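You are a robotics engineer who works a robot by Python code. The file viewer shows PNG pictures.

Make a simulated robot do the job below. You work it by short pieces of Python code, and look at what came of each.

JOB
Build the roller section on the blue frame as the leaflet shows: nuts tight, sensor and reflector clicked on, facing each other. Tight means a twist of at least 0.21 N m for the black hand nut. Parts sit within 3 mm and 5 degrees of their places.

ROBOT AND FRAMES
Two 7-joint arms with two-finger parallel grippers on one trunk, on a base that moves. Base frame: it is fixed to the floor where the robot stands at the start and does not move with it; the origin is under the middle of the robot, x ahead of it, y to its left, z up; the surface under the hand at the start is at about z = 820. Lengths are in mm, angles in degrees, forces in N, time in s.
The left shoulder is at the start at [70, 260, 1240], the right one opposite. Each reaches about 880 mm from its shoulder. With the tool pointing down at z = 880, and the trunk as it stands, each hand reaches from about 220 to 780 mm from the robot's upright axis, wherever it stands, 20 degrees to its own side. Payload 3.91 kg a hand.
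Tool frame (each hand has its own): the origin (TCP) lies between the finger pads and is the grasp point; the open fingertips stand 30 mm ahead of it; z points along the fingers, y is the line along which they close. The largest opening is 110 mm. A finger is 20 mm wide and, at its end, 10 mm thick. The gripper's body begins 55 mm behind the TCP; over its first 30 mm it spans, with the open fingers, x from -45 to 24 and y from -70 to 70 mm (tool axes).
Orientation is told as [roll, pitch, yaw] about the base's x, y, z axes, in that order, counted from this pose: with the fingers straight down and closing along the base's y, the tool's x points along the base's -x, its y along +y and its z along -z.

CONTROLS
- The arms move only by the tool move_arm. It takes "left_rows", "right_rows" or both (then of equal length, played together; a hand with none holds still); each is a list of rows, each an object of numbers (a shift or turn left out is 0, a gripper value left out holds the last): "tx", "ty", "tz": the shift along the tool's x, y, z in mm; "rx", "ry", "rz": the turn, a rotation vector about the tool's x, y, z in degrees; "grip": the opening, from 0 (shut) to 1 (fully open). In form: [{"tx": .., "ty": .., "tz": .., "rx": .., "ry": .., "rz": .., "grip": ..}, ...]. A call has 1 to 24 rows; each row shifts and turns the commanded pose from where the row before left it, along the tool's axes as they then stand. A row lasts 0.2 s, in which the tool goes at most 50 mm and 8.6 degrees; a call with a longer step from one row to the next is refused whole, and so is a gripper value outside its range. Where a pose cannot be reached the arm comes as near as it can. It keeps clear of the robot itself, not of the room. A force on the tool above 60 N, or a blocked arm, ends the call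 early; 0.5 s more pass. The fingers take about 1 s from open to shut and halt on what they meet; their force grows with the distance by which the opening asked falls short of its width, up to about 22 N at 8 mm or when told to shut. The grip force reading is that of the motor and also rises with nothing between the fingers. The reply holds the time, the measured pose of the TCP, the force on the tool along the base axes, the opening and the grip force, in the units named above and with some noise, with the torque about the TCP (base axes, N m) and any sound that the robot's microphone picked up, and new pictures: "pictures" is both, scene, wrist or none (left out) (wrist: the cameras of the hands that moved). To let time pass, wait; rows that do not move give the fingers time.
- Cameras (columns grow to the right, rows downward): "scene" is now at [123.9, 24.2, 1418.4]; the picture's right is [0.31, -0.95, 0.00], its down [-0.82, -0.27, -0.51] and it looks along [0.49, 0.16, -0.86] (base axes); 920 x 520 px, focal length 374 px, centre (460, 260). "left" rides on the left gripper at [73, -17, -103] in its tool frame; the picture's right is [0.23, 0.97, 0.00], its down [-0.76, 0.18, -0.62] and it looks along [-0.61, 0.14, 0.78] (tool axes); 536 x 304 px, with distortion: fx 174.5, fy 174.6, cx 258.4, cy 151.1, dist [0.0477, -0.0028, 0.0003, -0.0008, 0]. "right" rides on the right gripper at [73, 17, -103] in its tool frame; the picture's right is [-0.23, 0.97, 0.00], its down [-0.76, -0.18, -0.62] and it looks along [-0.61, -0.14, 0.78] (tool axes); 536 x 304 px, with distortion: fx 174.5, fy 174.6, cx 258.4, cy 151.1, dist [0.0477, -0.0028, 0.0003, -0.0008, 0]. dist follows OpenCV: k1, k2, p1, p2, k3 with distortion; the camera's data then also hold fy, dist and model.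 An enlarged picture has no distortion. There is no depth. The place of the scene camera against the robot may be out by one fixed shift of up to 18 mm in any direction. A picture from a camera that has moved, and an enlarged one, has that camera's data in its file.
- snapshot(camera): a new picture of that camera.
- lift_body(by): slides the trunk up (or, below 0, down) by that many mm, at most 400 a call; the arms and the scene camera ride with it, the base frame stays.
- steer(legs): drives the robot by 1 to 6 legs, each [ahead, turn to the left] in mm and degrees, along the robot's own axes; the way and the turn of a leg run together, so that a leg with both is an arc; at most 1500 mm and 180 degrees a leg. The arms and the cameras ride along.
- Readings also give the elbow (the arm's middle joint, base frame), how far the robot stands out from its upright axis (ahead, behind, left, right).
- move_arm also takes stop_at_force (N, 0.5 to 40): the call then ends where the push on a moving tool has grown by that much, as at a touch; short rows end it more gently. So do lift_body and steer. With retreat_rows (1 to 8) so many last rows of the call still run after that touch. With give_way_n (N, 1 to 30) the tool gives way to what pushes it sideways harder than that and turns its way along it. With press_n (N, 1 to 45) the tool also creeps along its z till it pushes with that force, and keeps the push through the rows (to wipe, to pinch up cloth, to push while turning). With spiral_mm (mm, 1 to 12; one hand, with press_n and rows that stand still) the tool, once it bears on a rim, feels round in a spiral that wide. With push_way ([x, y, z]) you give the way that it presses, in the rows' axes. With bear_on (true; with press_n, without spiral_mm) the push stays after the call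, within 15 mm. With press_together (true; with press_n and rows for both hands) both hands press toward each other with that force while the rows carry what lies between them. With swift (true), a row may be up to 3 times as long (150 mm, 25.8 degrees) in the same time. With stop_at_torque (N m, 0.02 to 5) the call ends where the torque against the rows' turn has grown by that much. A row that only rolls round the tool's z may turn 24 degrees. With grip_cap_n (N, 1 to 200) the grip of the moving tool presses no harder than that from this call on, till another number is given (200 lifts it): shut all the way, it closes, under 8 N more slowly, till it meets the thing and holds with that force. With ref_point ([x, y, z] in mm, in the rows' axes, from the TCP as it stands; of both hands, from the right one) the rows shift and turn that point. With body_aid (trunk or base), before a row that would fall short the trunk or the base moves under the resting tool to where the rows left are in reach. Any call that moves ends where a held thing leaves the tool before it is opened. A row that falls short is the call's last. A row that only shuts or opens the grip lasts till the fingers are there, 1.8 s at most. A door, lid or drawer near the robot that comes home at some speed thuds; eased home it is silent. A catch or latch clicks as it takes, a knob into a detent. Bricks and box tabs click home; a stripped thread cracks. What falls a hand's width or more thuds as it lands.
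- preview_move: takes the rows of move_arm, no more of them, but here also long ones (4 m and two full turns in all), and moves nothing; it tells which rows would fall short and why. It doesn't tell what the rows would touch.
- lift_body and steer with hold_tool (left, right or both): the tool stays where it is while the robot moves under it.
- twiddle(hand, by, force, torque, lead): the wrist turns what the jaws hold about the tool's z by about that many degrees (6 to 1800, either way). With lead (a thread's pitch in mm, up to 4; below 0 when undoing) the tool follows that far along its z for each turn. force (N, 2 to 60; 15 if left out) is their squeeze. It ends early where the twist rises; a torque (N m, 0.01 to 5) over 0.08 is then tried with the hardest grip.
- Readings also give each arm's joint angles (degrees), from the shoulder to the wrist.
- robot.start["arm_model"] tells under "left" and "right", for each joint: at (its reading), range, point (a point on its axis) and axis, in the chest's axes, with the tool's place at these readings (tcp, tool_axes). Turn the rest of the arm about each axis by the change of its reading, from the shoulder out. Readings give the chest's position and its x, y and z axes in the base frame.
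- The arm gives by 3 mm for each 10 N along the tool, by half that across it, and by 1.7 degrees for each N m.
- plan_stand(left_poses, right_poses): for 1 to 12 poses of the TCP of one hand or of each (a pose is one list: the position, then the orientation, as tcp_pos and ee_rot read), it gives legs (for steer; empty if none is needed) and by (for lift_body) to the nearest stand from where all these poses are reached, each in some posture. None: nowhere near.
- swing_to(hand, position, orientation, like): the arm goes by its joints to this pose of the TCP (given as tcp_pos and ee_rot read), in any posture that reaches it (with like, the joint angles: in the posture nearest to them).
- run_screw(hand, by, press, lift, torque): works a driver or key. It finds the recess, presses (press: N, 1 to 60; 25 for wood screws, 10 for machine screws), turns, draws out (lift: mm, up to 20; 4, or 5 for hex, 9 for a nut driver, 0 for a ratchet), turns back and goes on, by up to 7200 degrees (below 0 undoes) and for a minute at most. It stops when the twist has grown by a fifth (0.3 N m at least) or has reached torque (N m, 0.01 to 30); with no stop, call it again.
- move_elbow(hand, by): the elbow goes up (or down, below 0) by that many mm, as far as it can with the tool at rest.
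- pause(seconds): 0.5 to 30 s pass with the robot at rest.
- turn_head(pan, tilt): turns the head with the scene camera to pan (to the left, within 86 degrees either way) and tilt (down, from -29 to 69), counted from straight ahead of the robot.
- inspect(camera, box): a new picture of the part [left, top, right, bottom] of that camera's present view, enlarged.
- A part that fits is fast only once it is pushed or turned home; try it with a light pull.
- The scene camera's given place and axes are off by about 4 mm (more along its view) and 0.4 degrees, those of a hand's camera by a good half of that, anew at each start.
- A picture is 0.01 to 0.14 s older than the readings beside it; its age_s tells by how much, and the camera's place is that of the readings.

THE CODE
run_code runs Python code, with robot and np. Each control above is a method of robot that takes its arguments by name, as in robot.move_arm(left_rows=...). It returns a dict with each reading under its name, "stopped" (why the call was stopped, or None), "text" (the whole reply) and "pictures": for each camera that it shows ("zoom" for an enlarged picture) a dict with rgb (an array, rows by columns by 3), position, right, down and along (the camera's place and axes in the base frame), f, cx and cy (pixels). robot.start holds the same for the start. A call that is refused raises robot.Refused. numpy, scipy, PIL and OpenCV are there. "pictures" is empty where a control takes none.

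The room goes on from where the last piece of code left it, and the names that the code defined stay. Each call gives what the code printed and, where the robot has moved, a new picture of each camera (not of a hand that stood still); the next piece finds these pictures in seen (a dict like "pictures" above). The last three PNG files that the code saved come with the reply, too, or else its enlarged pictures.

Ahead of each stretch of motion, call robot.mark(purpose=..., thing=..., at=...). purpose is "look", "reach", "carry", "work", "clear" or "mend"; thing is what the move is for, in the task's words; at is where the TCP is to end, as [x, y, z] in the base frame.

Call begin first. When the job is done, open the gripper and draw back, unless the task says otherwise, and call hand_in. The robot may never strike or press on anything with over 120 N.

Request:
begin()

```text
The code runs in /workdir/runs/start0.
time: 0.0
left_tcp_pos: [485.9, 358.5, 1194.5]
left_ee_rot: [0.0, 0.1, -0.1]
left_ft_force: [-0.1, -0.2, 0.9]
left_moment: [-0.01, -0.01, 0.0]
left_width: 110.1
left_finger_force: 0.0
left_joint angles: [-30.2, 146.1, 33.0, 106.5, -62.3, 40.0, 148.0]
left_elbow: [256.6, 457.1, 1507.5]
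right_tcp_pos: [375.2, -89.9, 1112.5]
right_ee_rot: [0.0, 0.1, 0.0]
right_ft_force: [-0.5, 0.5, 0.1]
right_moment: [-0.01, -0.02, 0.01]
right_width: 110.0
right_finger_force: 0.0
right_joint angles: [112.4, 14.8, -85.8, 128.5, -83.6, 23.0, -154.2]
right_elbow: [417.9, -324.4, 1382.2]
trunk travel left (down, up): [-750.0, 190.0]
robot x, y, heading: [1.0, -0.4, 0.3]
stands out: [539.0, 284.0, 539.0, 395.0]
chest position: [-0.2, 0.6, 1241.0]
chest axes: [[1.0, 0.0, -0.0002], [0.0, 1.0, -0.0001], [0.0002, 0.0001, 1.0]]
head pan, tilt: [18.1, 59.1]
at 0 s; pictures: scene, right, left
```

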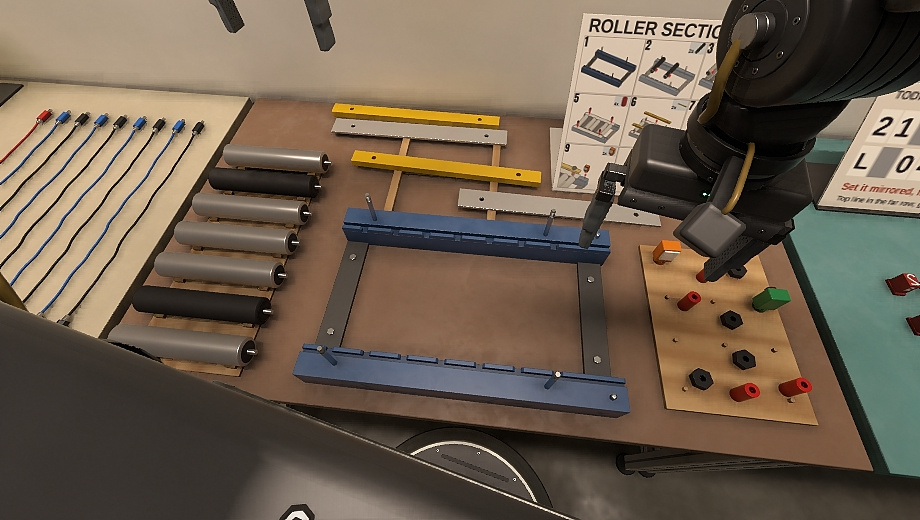

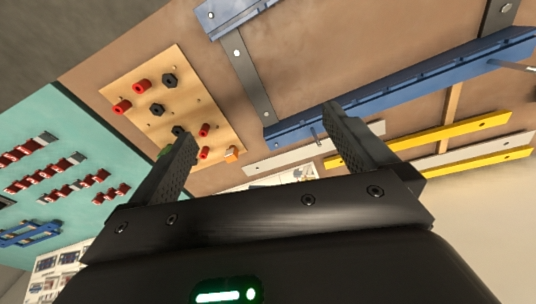

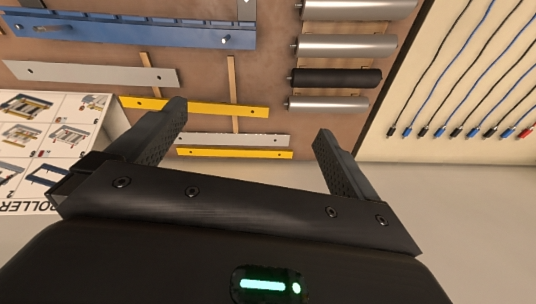

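```python
import numpy as np, cv2, json
from PIL import Image
S=robot.start
print(S.keys())
for k,v in S['pictures'].items():
    print(k,{a:(b if a!='rgb' else b.shape) for a,b in v.items()})
print(S['arm_model'])
r=robot.inspect(camera='scene',box=[540,0,760,200])
print(r['text'])
print({a:(b if a!='rgb' else b.shape) for a,b in r['pictures']['zoom'].items()})
r=robot.inspect(camera='left',box=[0,80,130,220])
```

```text
dict_keys(['stopped', 'text', 'time', 'left_tcp_pos', 'left_ee_rot', 'left_ft_force', 'left_moment', 'left_width', 'left_finger_force', 'left_joint angles', 'left_elbow', 'right_tcp_pos', 'right_ee_rot', 'right_ft_force', 'right_moment', 'right_width', 'right_finger_force', 'right_joint angles', 'right_elbow', 'trunk travel left (down, up)', 'robot x, y, heading', 'stands out', 'chest position', 'chest axes', 'head pan, tilt', 'pictures', 'arm_model'])
scene {'position': array([ 123.9,   24.2, 1418.4]), 'right': array([ 3.110e-01, -9.504e-01,  1.000e-04]), 'down': array([-0.816 , -0.267 , -0.5127]), 'along': array([ 0.4873,  0.1594, -0.8586]), 'f': 373.5, 'cx': 460.0, 'cy': 260.0, 'age_s': 0.042, 'rgb': (520, 920, 3)}
right {'position': array([ 305.1,  -72.8, 1215.2]), 'right': array([ 2.259e-01,  9.741e-01, -1.000e-04]), 'down': array([ 0.7621, -0.1767,  0.6228]), 'along': array([ 0.6067, -0.1407, -0.7823]), 'f': 174.5, 'cx': 258.4, 'cy': 151.1, 'fy': 174.6, 'dist': array([ 0.0477, -0.0028,  0.0003, -0.0008,  0.    ]), 'model': 'radial', 'age_s': 0.033, 'rgb': (304, 536, 3)}
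left {'position': array([ 411.9,  341.4, 1297.7]), 'right': array([-0.2277,  0.9737,  0.0011]), 'down': array([0.7614, 0.1774, 0.6235]), 'along': array([ 0.607 ,  0.1428, -0.7818]), 'f': 174.5, 'cx': 258.4, 'cy': 151.1, 'fy': 174.6, 'dist': array([ 0.0477, -0.0028,  0.0003, -0.0008,  0.    ]), 'model': 'radial', 'age_s': 0.025, 'rgb': (304, 536, 3)}
{'left': {'at': [-30.17, 146.1, 32.98, 106.53, -62.25, 40.0, 147.99], 'range': [[-66.0, 170.0], [-23.0, 147.0], [-147.0, 147.0], [2.0, 144.0], [-84.0, 84.0], [-115.0, 115.0], [-172.0, 172.0]], 'point': [[69.8, 187.7, 0.1], [69.8, 260.0, 0.1], [117.1, 323.3, 81.6], [254.8, 457.0, 266.8], [442.7, 332.3, 203.9], [485.0, 358.7, 144.5], [485.0, 358.7, 89.5]], 'axis': [[0.0, -1.0, -0.0001], [0.8646, 0.0001, -0.5024], [-0.4171, -0.5576, -0.7177], [0.2356, 0.6964, -0.6779], [-0.6496, -0.406, -0.6428], [-0.5301, 0.848, 0.0001], [0.0, -0.0001, 1.0]], 'slides': [False, False, False, False, False, False, False], 'tcp': [485.0, 358.7, -45.5], 'tool_axes': [[-1.0, 0.0, 0.0], [0.0, 1.0, 0.0001], [0.0, 0.0001, -1.0]]}, 'right': {'at': [112.41, 14.79, -85.85, 128.55, -83.65, 22.98, -154.16], 'range': [[-66.0, 170.0], [-23.0, 147.0], [-147.0, 147.0], [2.0, 144.0], [-84.0, 84.0], [-115.0, 115.0], [-172.0, 172.0]], 'point': [[69.8, -187.9, 0.1], [69.8, -260.3, 0.1], [171.3, -289.3, 41.9], [414.4, -327.0, 144.7], [348.6, -102.6, 133.3], [375.8, -89.4, 61.9], [375.8, -89.4, 6.9]], 'axis': [[0.0, -1.0, -0.0001], [0.3814, 0.0001, -0.9244], [0.8938, -0.2554, 0.3687], [-0.3975, -0.0701, 0.9149], [0.8285, 0.4012, 0.3907], [-0.436, 0.9, 0.0005], [0.0001, 0.0005, -1.0]], 'slides': [False, False, False, False, False, False, False], 'tcp': [375.9, -89.3, -128.1], 'tool_axes': [[-1.0, -0.0002, -0.0001], [-0.0002, 1.0, 0.0005], [0.0001, 0.0005, -1.0]]}}
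2.60 times; it has an f, cx and cy of its own
{'position': array([ 123.9,   24.2, 1418.4]), 'right': array([ 3.110e-01, -9.504e-01,  1.000e-04]), 'down': array([-0.816 , -0.267 , -0.5127]), 'along': array([ 0.4873,  0.1594, -0.8586]), 'f': 971.2, 'cx': -34.0, 'cy': 676.0, 'age_s': 0.042, 'rgb': (520, 920, 3)}
at 0 s; pictures: 002_zoom.png, 003_zoom.png
```

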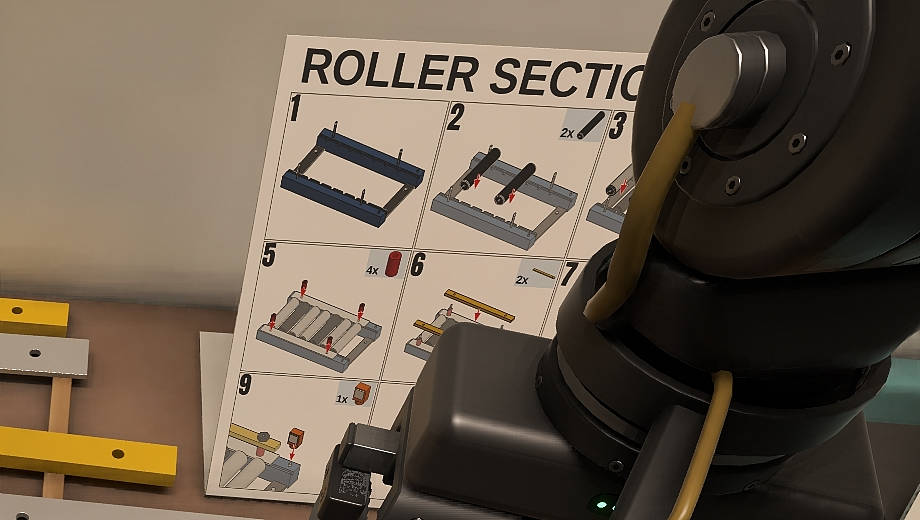

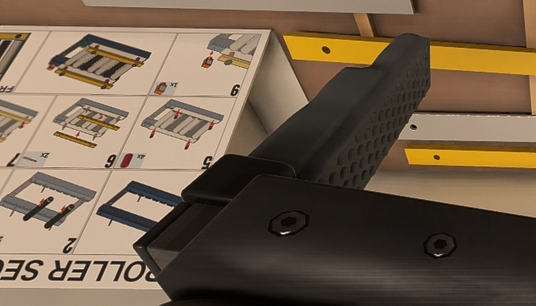

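```python
def zoom(box,cam='scene',name=None):
    r=robot.inspect(camera=cam,box=box)
    p=r['pictures']['zoom']
    if name: Image.fromarray(p['rgb']).save(name)
    return p
Z={}
Z['frame']=zoom([280,180,650,430])
Z['rollers']=zoom([90,130,350,390])
Z['board']=zoom([620,220,840,440])
```

```text
at 0 s; pictures: 004_zoom.png, 005_zoom.png, 006_zoom.png
```

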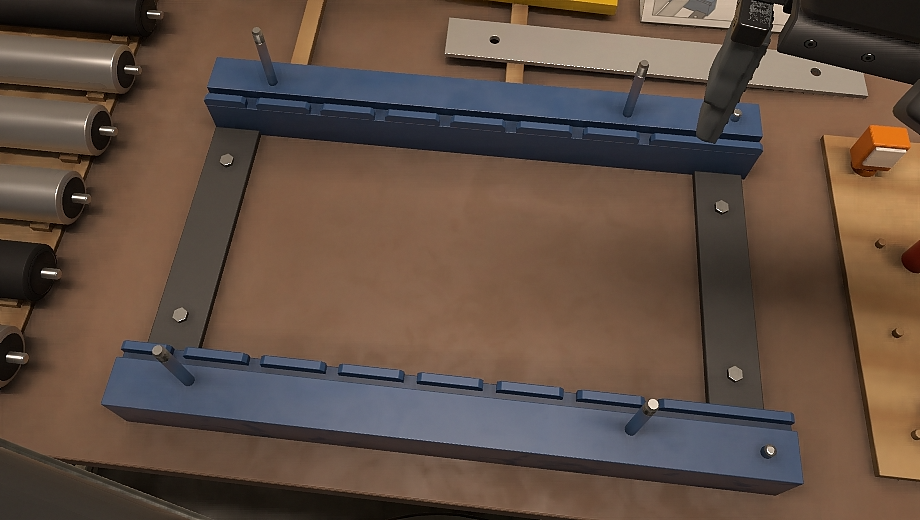

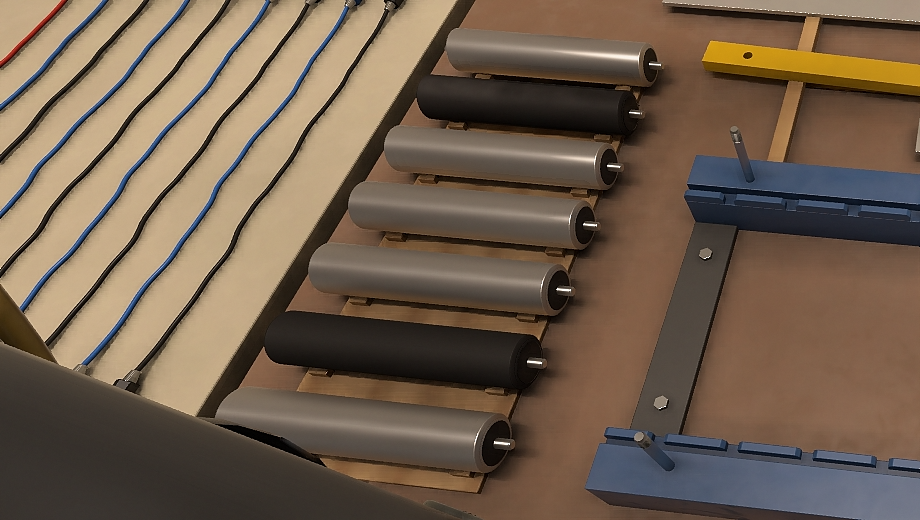

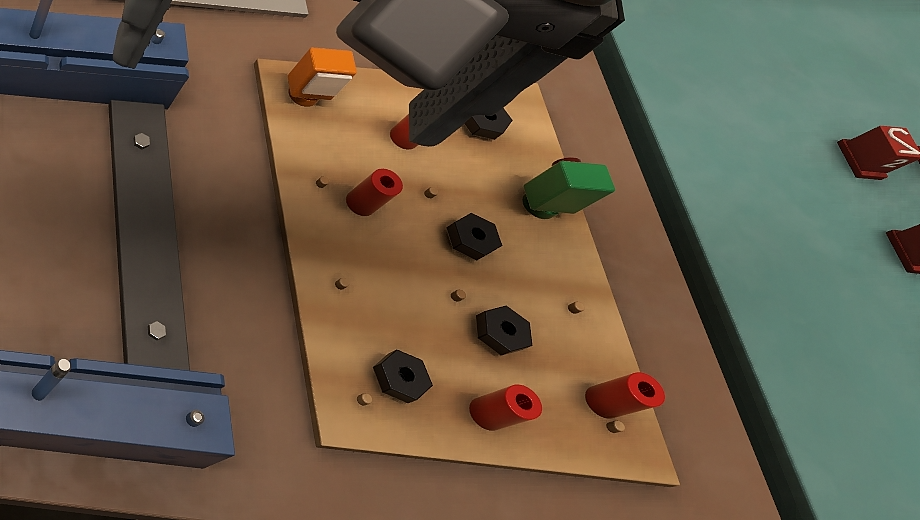

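```python
from scipy.spatial.transform import Rotation as Rot
def ray(p,u,v):
    if 'dist' in p and p['dist'] is not None and np.any(p['dist']):
        K=np.array([[p['f'],0,p['cx']],[0,p.get('fy',p['f']),p['cy']],[0,0,1.]])
        x,y=cv2.undistortPoints(np.array([[[u,v]]],float),K,np.array(p['dist'],float))[0,0]
    else:
        x=(u-p['cx'])/p['f']; y=(v-p['cy'])/p.get('fy',p['f'])
    d=np.array(p['along'])+x*np.array(p['right'])+y*np.array(p['down'])
    return np.array(p['position'],float),d/np.linalg.norm(d)
def onz(p,u,v,z):
    o,d=ray(p,u,v); return o+d*(z-o[2])/d[2]
def proj(p,X):
    X=np.atleast_2d(np.array(X,float))-p['position']
    c=np.stack([X@p['right'],X@p['down'],X@p['along']],1)
    x=c[:,0]/c[:,2]; y=c[:,1]/c[:,2]
    if 'dist' in p and p['dist'] is not None:
        k1,k2,p1,p2,k3=p['dist']; r2=x*x+y*y
        s=1+k1*r2+k2*r2*r2+k3*r2**3
        x,y=x*s+2*p1*x*y+p2*(r2+2*x*x), y*s+p1*(r2+2*y*y)+2*p2*x*y
    return np.stack([p['cx']+p['f']*x,p['cy']+p.get('fy',p['f'])*y],1)
def tri(obs):
    A=np.zeros((3,3));b=np.zeros(3)
    rs=[ray(p,u,v) for p,u,v in obs]
    for o,d in rs:
        M=np.eye(3)-np.outer(d,d);A+=M;b+=M@o
    X=np.linalg.solve(A,b)
    return X,[float(np.linalg.norm(np.cross(X-o,d))) for o,d in rs]
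np.set_printoptions(precision=1,suppress=True,linewidth=160)
P0=S['pictures']['scene']
for n,(u,v) in dict(fr_nl=(295,377),fr_nr=(617,417),fr_fl=(345,240),board_nl=(666,407),board_nr=(817,424),board_fl=(640,245),leaf_l=(552,190),tab_nr=(872,470),tab_fl=(255,99),roll0=(252,360),roll6=(326,168)).items():
    print(n,onz(P0,u,v,820))
PL0=S['pictures']['left'];PR0=S['pictures']['right']
print(tri([(P0,353,257),(PL0,246,2)]))
print(tri([(P0,330,331),(PR0,507,8)]), tri([(P0,597,359),(PR0,237,53)]))
print(tri([(P0,591,280),(PR0,267,119)]))
Z['r1']=zoom([90,20,290,180],'right')
Z['l1']=zoom([0,0,268,152],'left')
Z['l2']=zoom([200,0,440,152],'left')
```

```text
fr_nl [179.3 315.2 820. ]
fr_nr [ 277.1 -172.1  820. ]
fr_fl [437.2 359.9 820. ]
board_nl [ 314.5 -241.   820. ]
board_nr [ 359.3 -454.2  820. ]
board_fl [ 602.3 -181.4  820. ]
leaf_l [686.5   4.8 820. ]
tab_nr [ 317.8 -518.   820. ]
tab_fl [751.1 771.3 820. ]
roll0 [181.4 395.  820. ]
roll6 [595.1 486.8 820. ]
(array([405.4, 319.1, 831.7]), [4.691001773934446, 4.691001773934451])
(array([330.2, 290.7, 845. ]), [70.17976869397961, 70.17976869397957]) (array([ 360.8, -132.8,  809.3]), [2.466423157227366, 2.466423157227409])
(array([ 520.7, -104.8,  795.6]), [8.139426783991787, 8.139426783991784])
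at 0 s; pictures: 007_zoom.png, 008_zoom.png, 009_zoom.png
```

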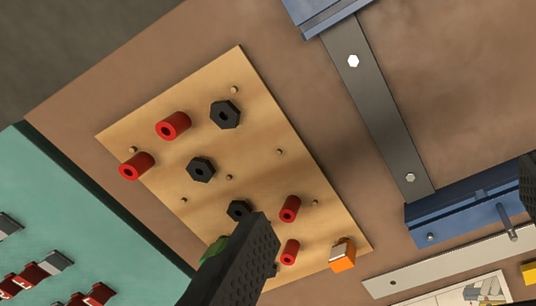

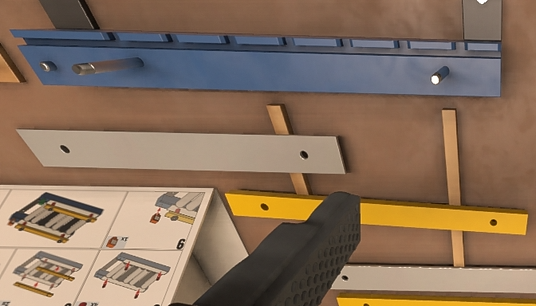

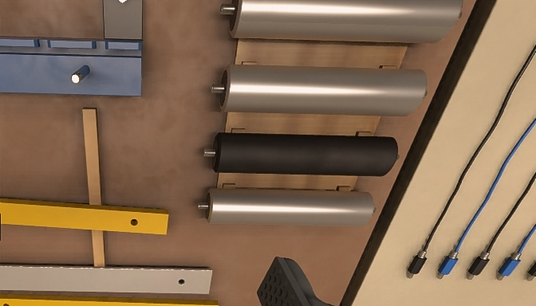

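```python
R0=np.diag([-1.,1.,-1.])
def Rm(rpy): return Rot.from_euler('xyz',rpy,degrees=True).as_matrix()@R0
def rpy_of(R): return Rot.from_matrix(R@R0.T).as_euler('xyz',degrees=True)
ST=dict(S)
def upd(r):
    for k,v in r.items():
        if k not in('pictures',): ST[k]=v
    return r
def pose(h): return np.array(ST[h+'_tcp_pos'],float),Rm(ST[h+'_ee_rot'])
def rows_from(p,R,pts):
    # pts: list of (pos,R,grip or None)
    rows=[]
    for q,Q,g in pts:
        t=R.T@(np.array(q,float)-p); rv=Rot.from_matrix(R.T@Q).as_rotvec(degrees=True)
        row=dict(tx=float(t[0]),ty=float(t[1]),tz=float(t[2]),rx=float(rv[0]),ry=float(rv[1]),rz=float(rv[2]))
        if g is not None: row['grip']=float(g)
        rows.append(row); p=np.array(q,float); R=Q
    return rows
def line(p,R,q,Q,step=40,astep=8,n=None,g=None):
    rv=Rot.from_matrix(Q@R.T).as_rotvec()
    if n is None: n=max(1,int(np.ceil(max(np.linalg.norm(np.array(q)-p)/step,np.degrees(np.linalg.norm(rv))/astep))))
    return [(p+(np.array(q,float)-p)*i/n,Rot.from_rotvec(rv*i/n).as_matrix()@R,g) for i in range(1,n+1)]
def show(r,h=None):
    for hh in ([h] if h else ['left','right']):
        print(hh,'pos',r[hh+'_tcp_pos'],'rot',r[hh+'_ee_rot'],'F',r[hh+'_ft_force'],'M',r[hh+'_moment'],'w',r[hh+'_width'],'gf',r[hh+'_finger_force'])
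    print('t',r['time'],'stopped',r['stopped'])
p,R=pose('right')
rows=rows_from(p,R,line(p,R,[370,-370,1090],Rm([0,0,0])))
print(robot.preview_move(right_rows=rows)['text'])
robot.mark(purpose='look',thing='leaflet',at=[370,-370,1090])
r=upd(robot.move_arm(right_rows=rows,pictures='both'))
print(r['text'])
Z['leaf']=zoom([540,0,800,200])
```

```text
right hand would fall short: row 6, 7, 8 (row 6: joint 5, 7 at its end (1 is at the shoulder); short by 36.0 mm and 0.0 degrees; another posture of the arm reaches the last pose; with body_aid the robot looks for a place from which the rows are in reach)
time: 1.8
left_tcp_pos: [484.5, 359.8, 1194.0]
left_ee_rot: [-0.1, 0.1, -0.1]
left_ft_force: [0.5, -0.4, 0.7]
left_moment: [-0.01, -0.03, 0.0]
left_width: 110.1
left_finger_force: 0.1
left_joint angles: [-30.3, 146.1, 33.0, 106.5, -62.2, 39.9, 148.0]
left_elbow: [256.6, 457.1, 1507.5]
right_tcp_pos: [372.7, -263.0, 1096.7]
right_ee_rot: [0.0, 0.1, 0.0]
right_ft_force: [-0.5, 0.6, 0.2]
right_moment: [-0.02, 0.01, -0.03]
right_width: 110.0
right_finger_force: 0.1
right_joint angles: [116.7, 44.1, -95.2, 140.7, -83.5, 22.6, -173.0]
right_elbow: [334.9, -503.3, 1371.3]
right hand out of reach, approached as far as the arm can: row 6 (row 6: joint 5, 7 at its end (1 is at the shoulder); short by 36.0 mm and 0.0 degrees)
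right joints allow a turn about the tool's z of: [340.0, 0.0]
trunk travel left (down, up): [-750.0, 190.0]
robot x, y, heading: [1.0, -0.4, 0.3]
stands out: [539.0, 284.0, 540.0, 568.0]
chest position: [-0.2, 0.6, 1240.9]
chest axes: [[1.0, 0.0, -0.0001], [0.0, 1.0, -0.0008], [0.0001, 0.0008, 1.0]]
head pan, tilt: [18.1, 59.1]
at 2 s; pictures: scene, right, 012_zoom.png
```

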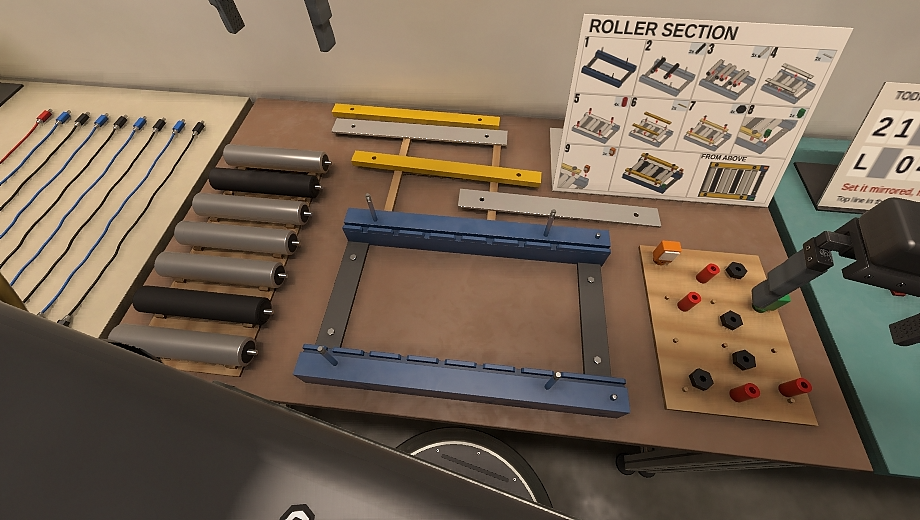

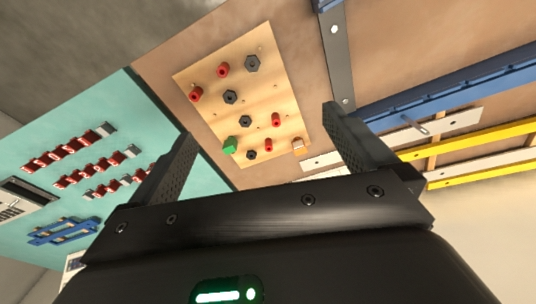

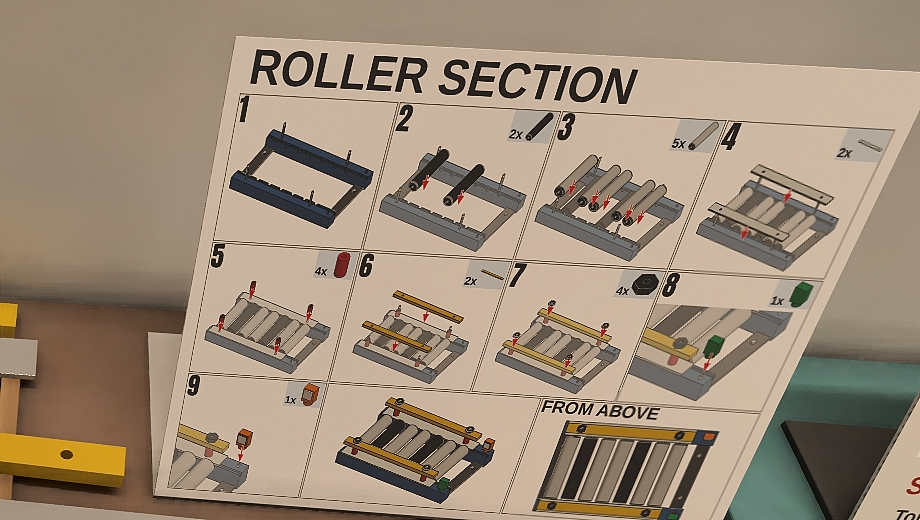

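```python
Z['lf1']=zoom([625,35,775,120])
Z['lf2']=zoom([690,135,810,210])
Z['lf3']=zoom([555,130,695,205])
```

```text
at 2 s; pictures: 014_zoom.png, 015_zoom.png, 016_zoom.png
```

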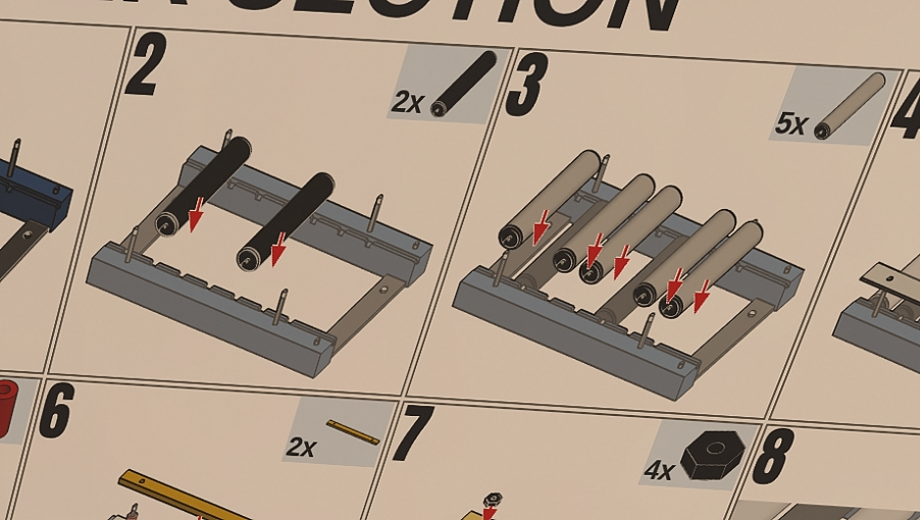

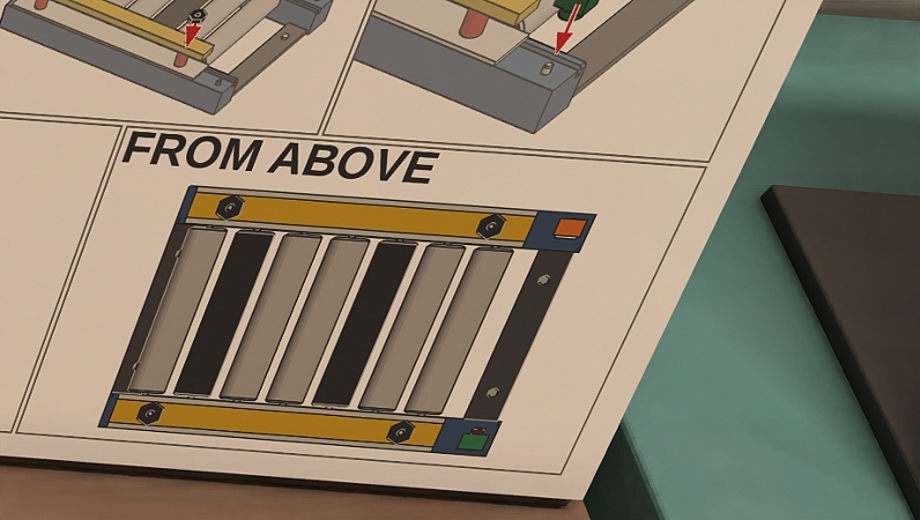

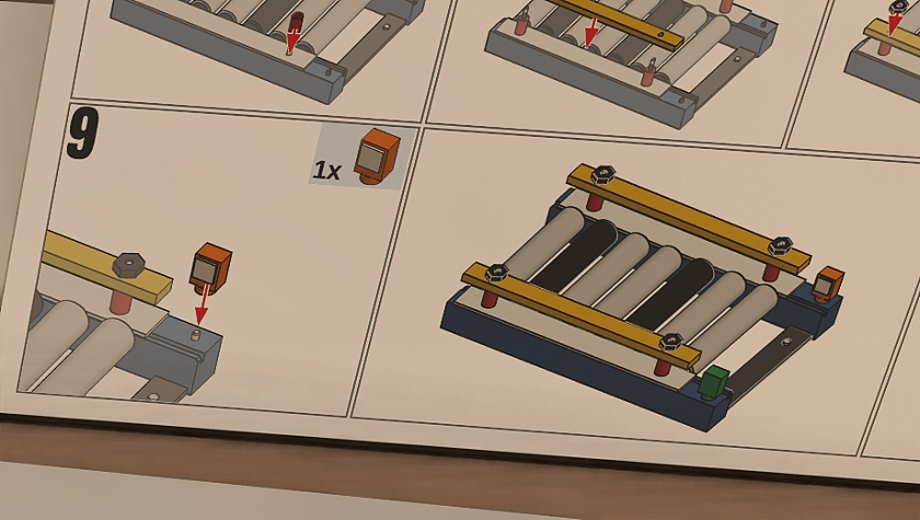

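```python
Z['lf4']=zoom([725,40,845,160])
Z['lf5']=zoom([565,85,755,160])
Z['lf6']=zoom([725,100,815,155])
```

```text
at 2 s; pictures: 017_zoom.png, 018_zoom.png, 019_zoom.png
```

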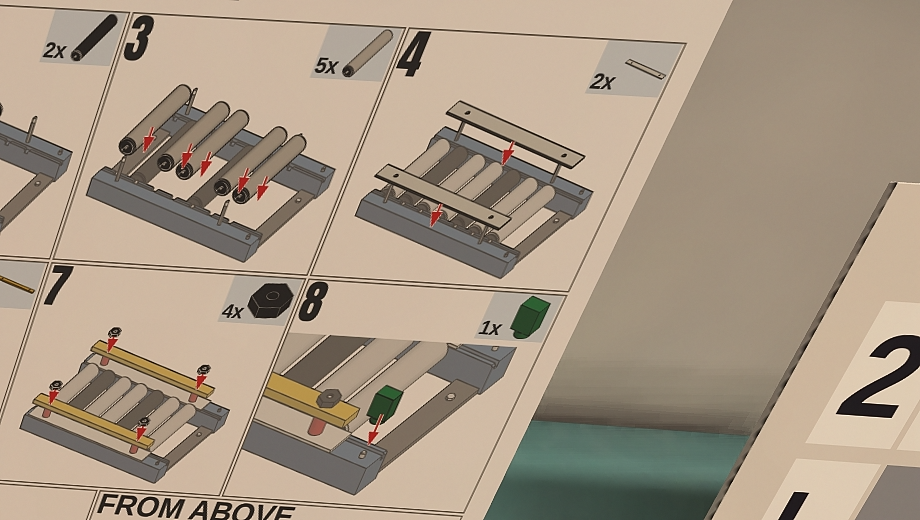

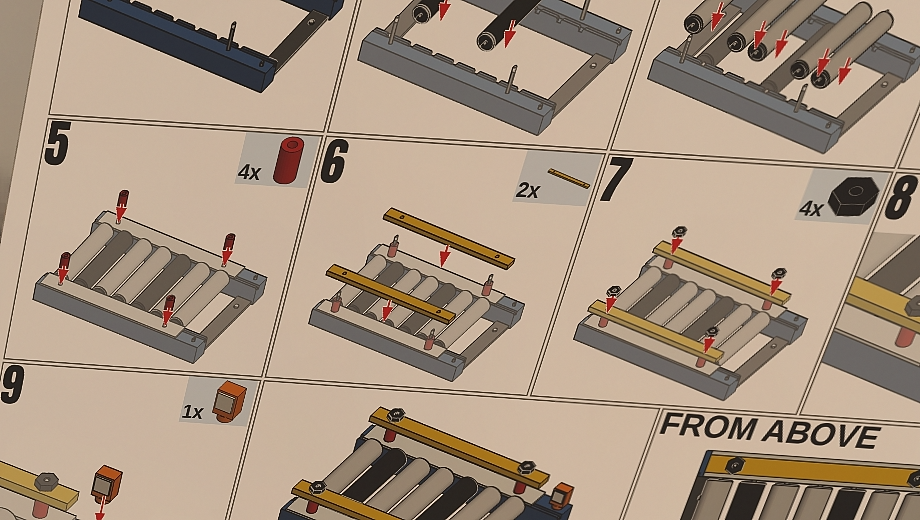

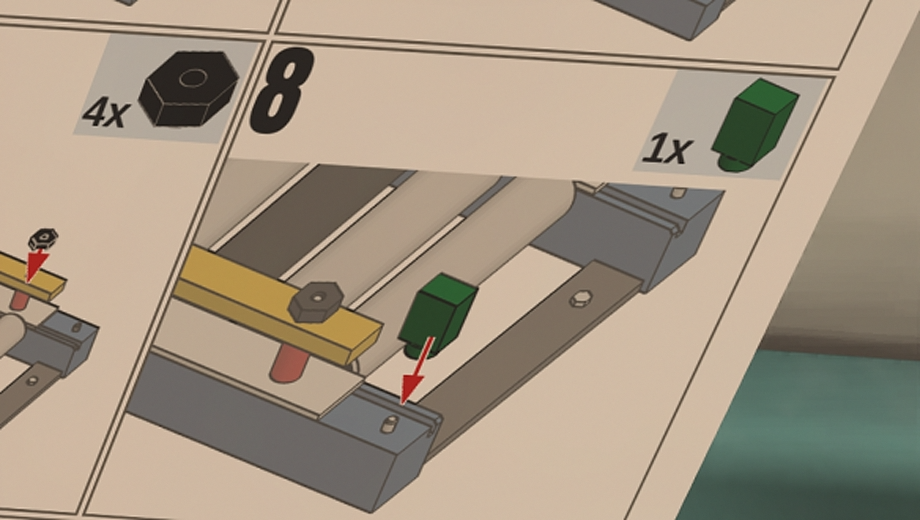

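```python
Z['s_nl']=zoom([285,315,438,402])
Z['s_nr']=zoom([500,340,653,427])
Z['s_fl']=zoom([325,185,478,272])
```

```text
at 2 s; pictures: 020_zoom.png, 021_zoom.png, 022_zoom.png
```

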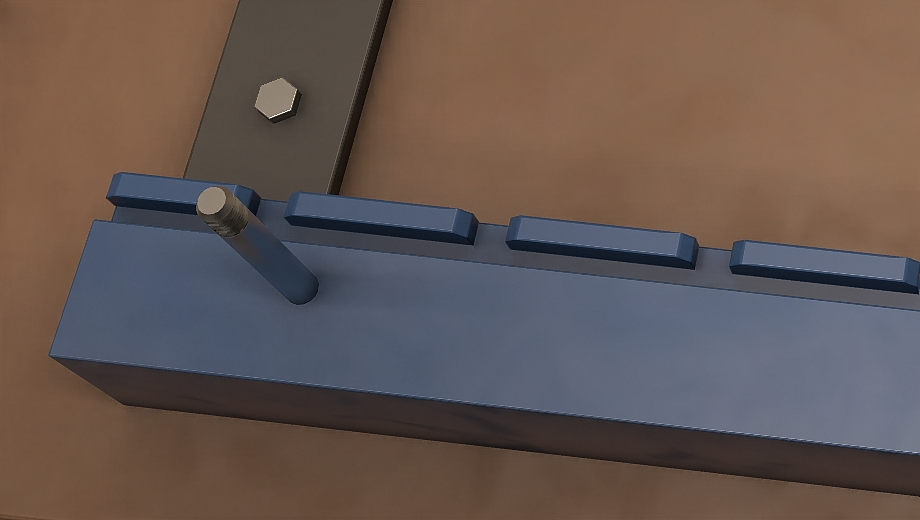

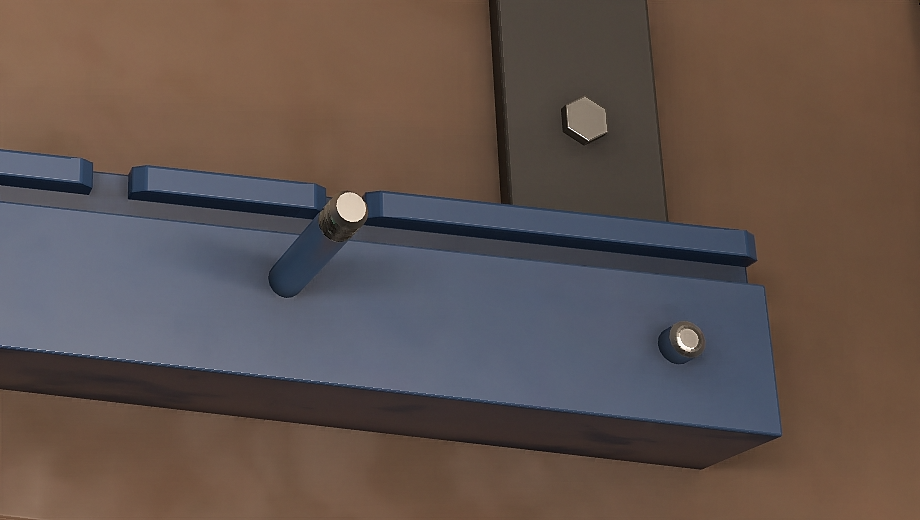

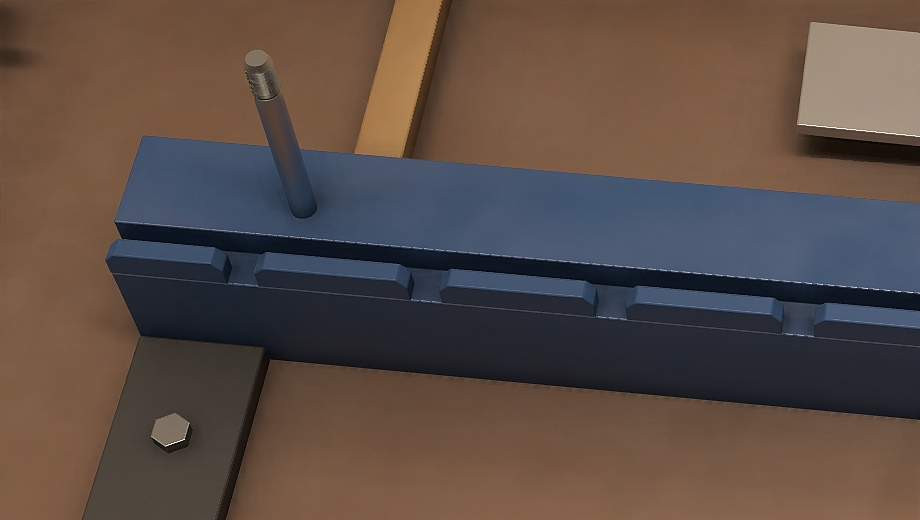

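```python
Z['s_fr']=zoom([490,200,643,287])
Z['s_nm']=zoom([400,325,553,412])
Z['s_fm']=zoom([410,195,563,282])
```

```text
at 2 s; pictures: 023_zoom.png, 024_zoom.png, 025_zoom.png
```

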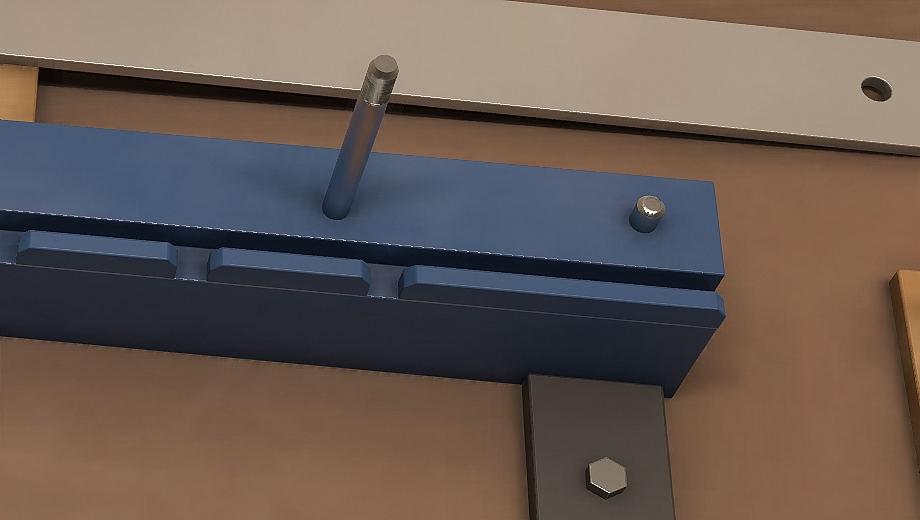

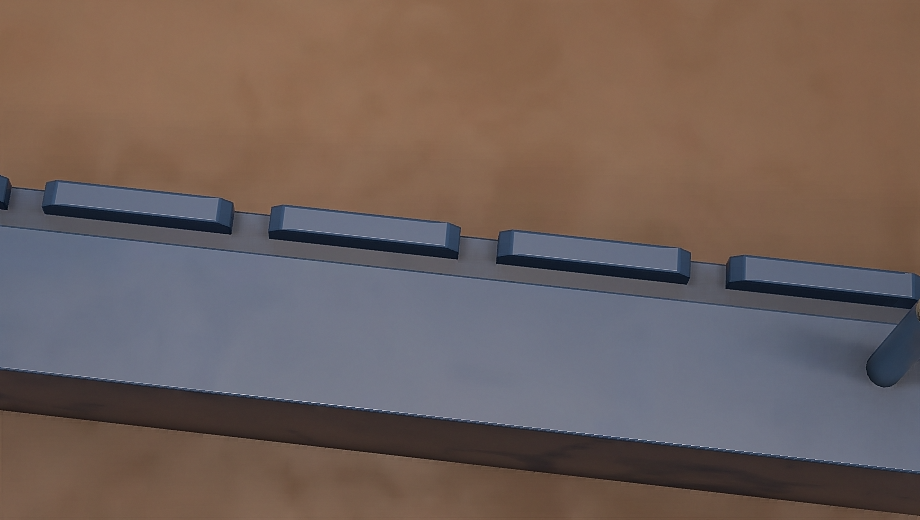

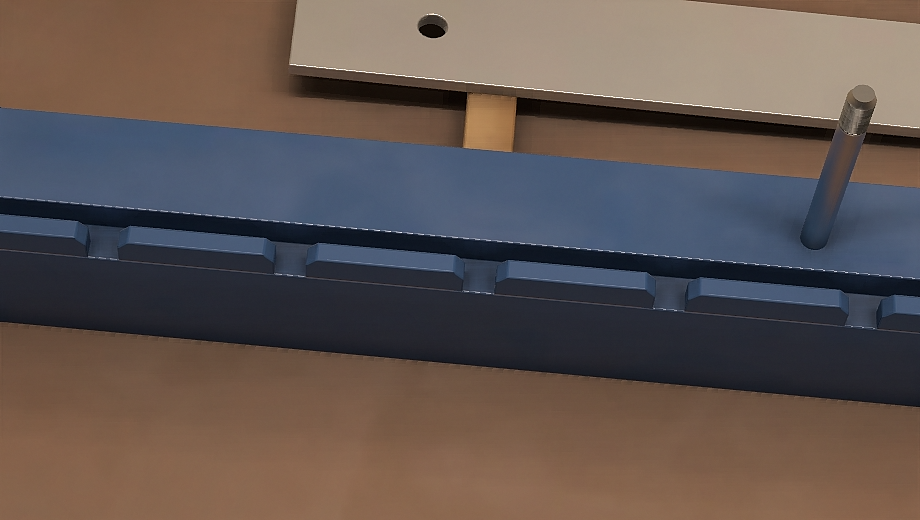

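```python
Z['l_fl']=zoom([180,0,290,62],'left')
Z['l_fr']=zoom([0,5,110,67],'left')
Z['r_a']=zoom([290,0,420,74],'right')
```

```text
at 2 s; pictures: 026_zoom.png, 027_zoom.png, 028_zoom.png
```

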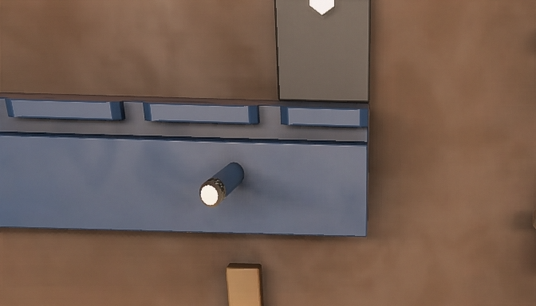

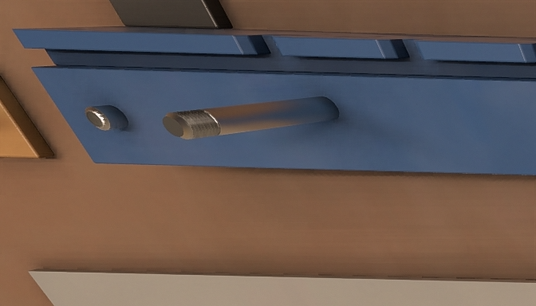

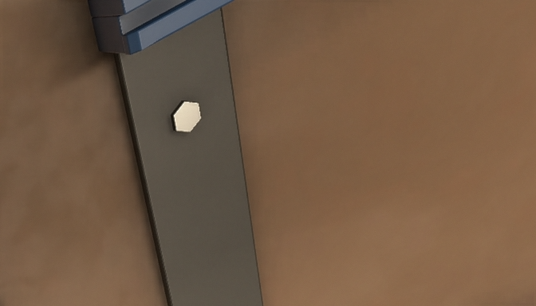

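```python
Z['r_b']=zoom([320,75,450,149],'right')
Z['r_c']=zoom([170,40,300,114],'right')
Z['r_d']=zoom([200,100,330,174],'right')
```

```text
at 2 s; pictures: 029_zoom.png, 030_zoom.png, 031_zoom.png
```

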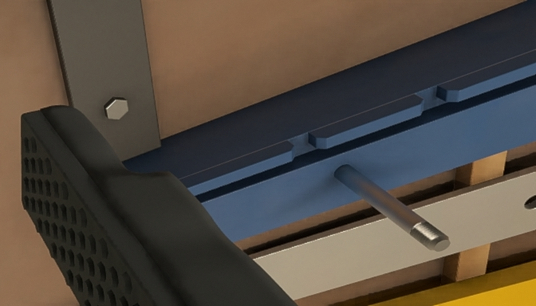

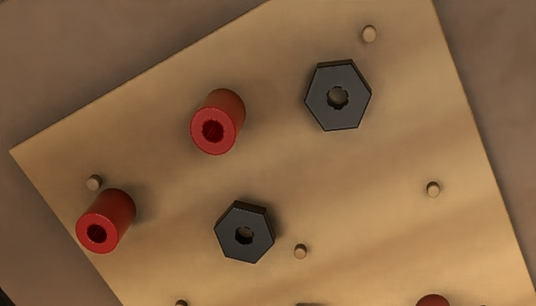

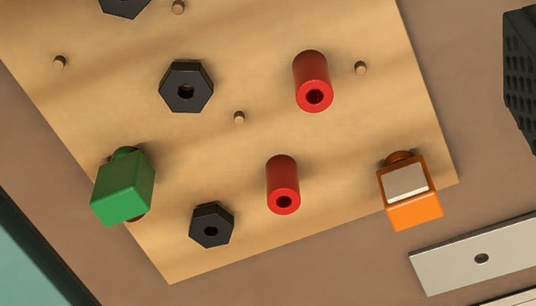

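```python
Z['s_b1']=zoom([665,335,825,425])
Z['s_b2']=zoom([640,235,800,335])
Z['s_st']=zoom([320,95,560,230])
```

```text
at 2 s; pictures: 032_zoom.png, 033_zoom.png, 034_zoom.png
```

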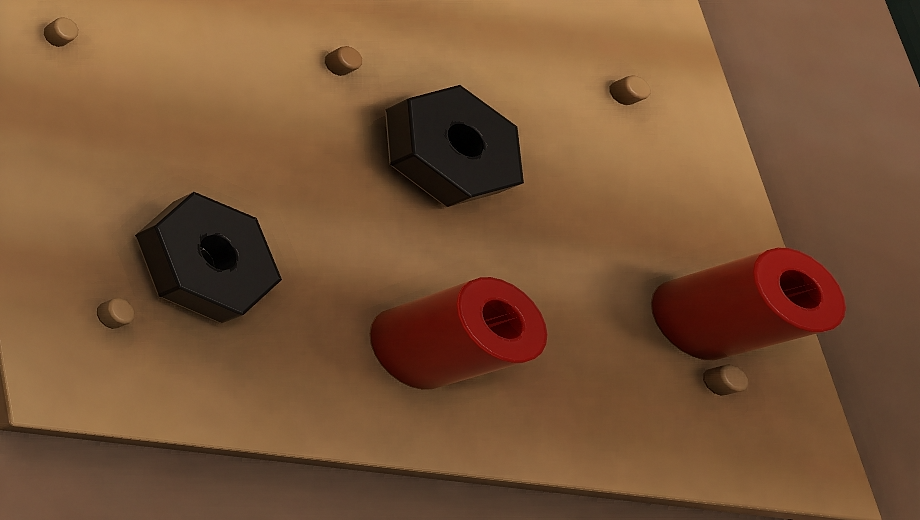

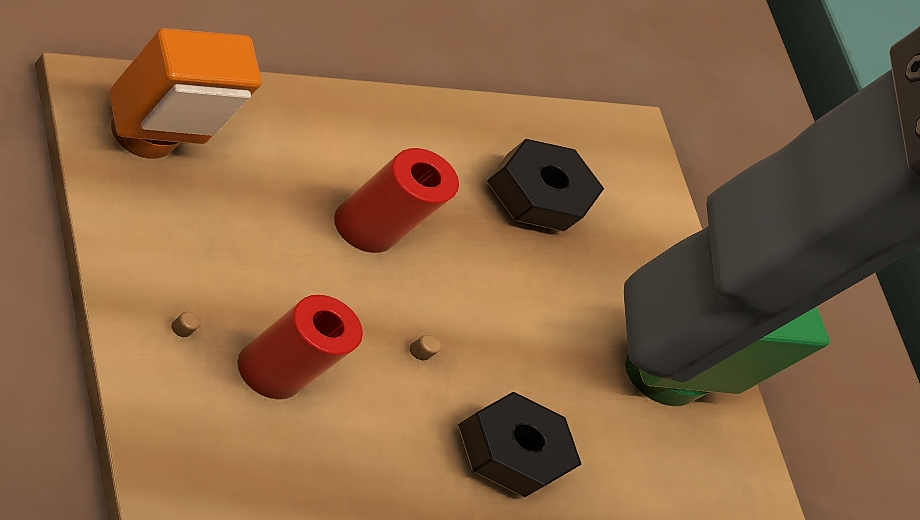

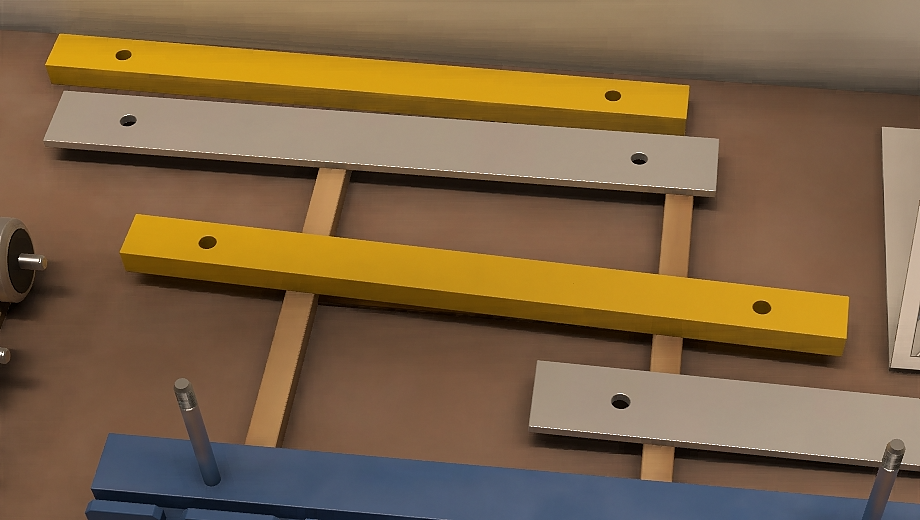

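```python
Z['s_r1']=zoom([200,135,360,255])
Z['s_r2']=zoom([170,255,330,375])
Z['l_r1']=zoom([250,0,430,120],'left')
```

```text
at 2 s; pictures: 035_zoom.png, 036_zoom.png, 037_zoom.png
```

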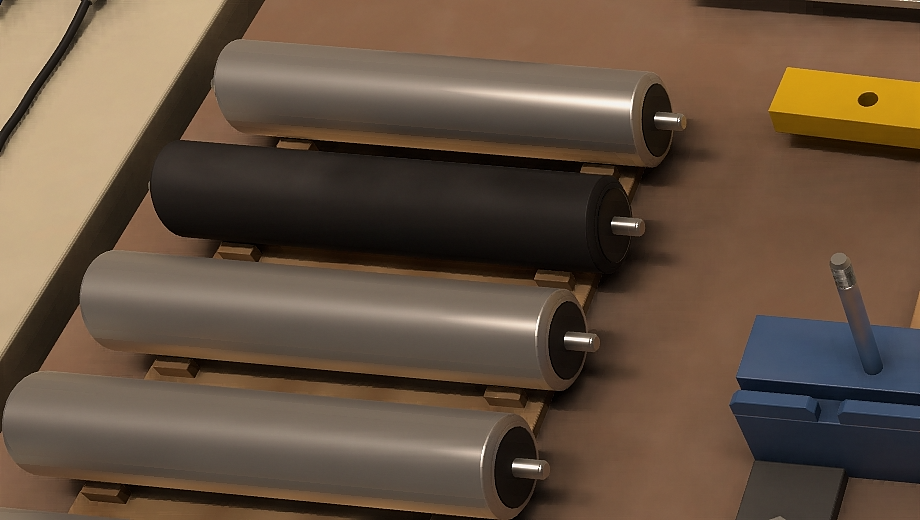

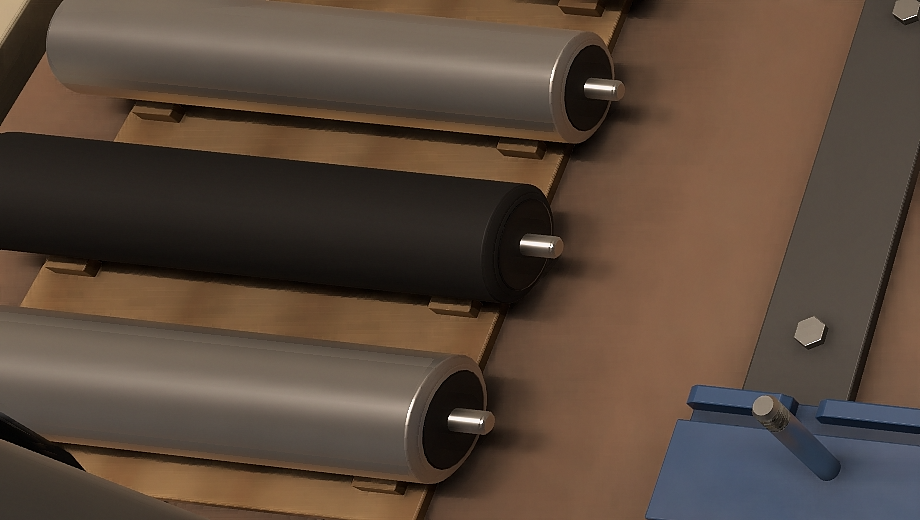

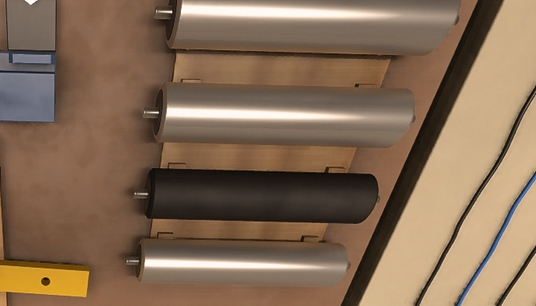

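```python
np.set_printoptions(precision=4,suppress=True,linewidth=160)
for k,p in Z.items():
    print(k,p['position'],p['along'],p['f'],p['cx'],p['cy'],p['rgb'].shape, p.get('dist'))
np.set_printoptions(precision=1,suppress=True,linewidth=160)
for i in range(4):
    r=robot.snapshot(camera='left'); print(r.keys() if i==0 else '', r['pictures']['left']['position'])
```

```text
frame [ 123.9   24.2 1418.4] [ 0.4873  0.1594 -0.8586] 776.9 449.6 166.4 (520, 920, 3) None
rollers [ 123.9   24.2 1418.4] [ 0.4873  0.1594 -0.8586] 747.1 920.0 260.0 (520, 920, 3) None
board [ 123.9   24.2 1418.4] [ 0.4873  0.1594 -0.8586] 882.9 -167.3 94.5 (520, 920, 3) None
r1 [ 305.1  -72.8 1215.2] [ 0.6067 -0.1407 -0.7823] 341.3 395.1 249.9 (306, 536, 3) None
l1 [ 411.9  341.4 1297.7] [ 0.607   0.1428 -0.7818] 362.7 505.9 304.3 (306, 536, 3) None
l2 [ 411.9  341.4 1297.7] [ 0.607   0.1428 -0.7818] 364.4 146.6 304.4 (306, 536, 3) None
leaf [ 123.8   25.1 1419. ] [ 0.4873  0.1589 -0.8586] 971.2 -86.0 676.0 (520, 920, 3) None
lf1 [ 123.8   25.1 1419. ] [ 0.4873  0.1589 -0.8586] 2285.1 -1008.2 1376.5 (520, 920, 3) None
lf2 [ 123.8   25.1 1419. ] [ 0.4873  0.1589 -0.8586] 2589.8 -1550.7 866.7 (520, 920, 3) None
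lf3 [ 123.8   25.1 1419. ] [ 0.4873  0.1589 -0.8586] 2454.6 -624.3 867.9 (520, 920, 3) None
lf4 [ 123.8   25.1 1419. ] [ 0.4873  0.1589 -0.8586] 1618.6 -948.3 953.3 (520, 920, 3) None
lf5 [ 123.8   25.1 1419. ] [ 0.4873  0.1589 -0.8586] 1808.7 -508.4 925.8 (520, 920, 3) None
lf6 [ 123.8   25.1 1419. ] [ 0.4873  0.1589 -0.8586] 3531.6 -2470.9 1512.7 (520, 920, 3) None
s_nl [ 123.8   25.1 1419. ] [ 0.4873  0.1589 -0.8586] 2232.6 1048.7 -328.7 (520, 920, 3) None
s_nr [ 123.8   25.1 1419. ] [ 0.4873  0.1589 -0.8586] 2232.6 -236.3 -478.2 (520, 920, 3) None
s_fl [ 123.8   25.1 1419. ] [ 0.4873  0.1589 -0.8586] 2232.6 809.7 448.3 (520, 920, 3) None
s_fr [ 123.8   25.1 1419. ] [ 0.4873  0.1589 -0.8586] 2232.6 -176.6 358.6 (520, 920, 3) None
s_nm [ 123.8   25.1 1419. ] [ 0.4873  0.1589 -0.8586] 2232.6 361.4 -388.5 (520, 920, 3) None
s_fm [ 123.8   25.1 1419. ] [ 0.4873  0.1589 -0.8586] 2232.6 301.6 388.5 (520, 920, 3) None
l_fl [ 412.5  343.  1297.6] [ 0.6065  0.1411 -0.7825] 866.4 380.7 732.8 (306, 536, 3) None
l_fr [ 412.5  343.  1297.6] [ 0.6065  0.1411 -0.7825] 879.0 1218.8 696.1 (306, 536, 3) None
r_a [ 300.6 -247.2 1199.1] [ 0.6062 -0.1398 -0.7829] 739.4 -126.0 619.7 (306, 536, 3) None
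r_b [ 300.6 -247.2 1199.1] [ 0.6062 -0.1398 -0.7829] 732.3 -243.9 315.0 (306, 536, 3) None
r_c [ 300.6 -247.2 1199.1] [ 0.6062 -0.1398 -0.7829] 727.8 363.1 456.6 (306, 536, 3) None
r_d [ 300.6 -247.2 1199.1] [ 0.6062 -0.1398 -0.7829] 724.3 240.7 211.2 (306, 536, 3) None
s_b1 [ 123.8   25.1 1419. ] [ 0.4873  0.1589 -0.8586] 2147.8 -1178.8 -430.0 (520, 920, 3) None
s_b2 [ 123.8   25.1 1419. ] [ 0.4873  0.1589 -0.8586] 1942.4 -892.0 130.0 (520, 920, 3) None
s_st [ 123.8   25.1 1419. ] [ 0.4873  0.1589 -0.8586] 1431.9 536.7 633.8 (520, 920, 3) None
s_r1 [ 123.8   25.1 1419. ] [ 0.4873  0.1589 -0.8586] 1618.6 1240.0 541.7 (520, 920, 3) None
s_r2 [ 123.8   25.1 1419. ] [ 0.4873  0.1589 -0.8586] 1618.6 1370.0 21.7 (520, 920, 3) None
l_r1 [ 412.5  343.  1297.6] [ 0.6065  0.1411 -0.7825] 458.8 61.9 384.9 (306, 536, 3) None
dict_keys(['stopped', 'text', 'taken', 'pictures']) [ 412.5  343.  1297.6]
 [ 412.5  343.  1297.6]
 [ 412.5  343.  1297.6]
 [ 412.5  343.  1297.6]
at 2 s; pictures: none, as the robot has not moved
```

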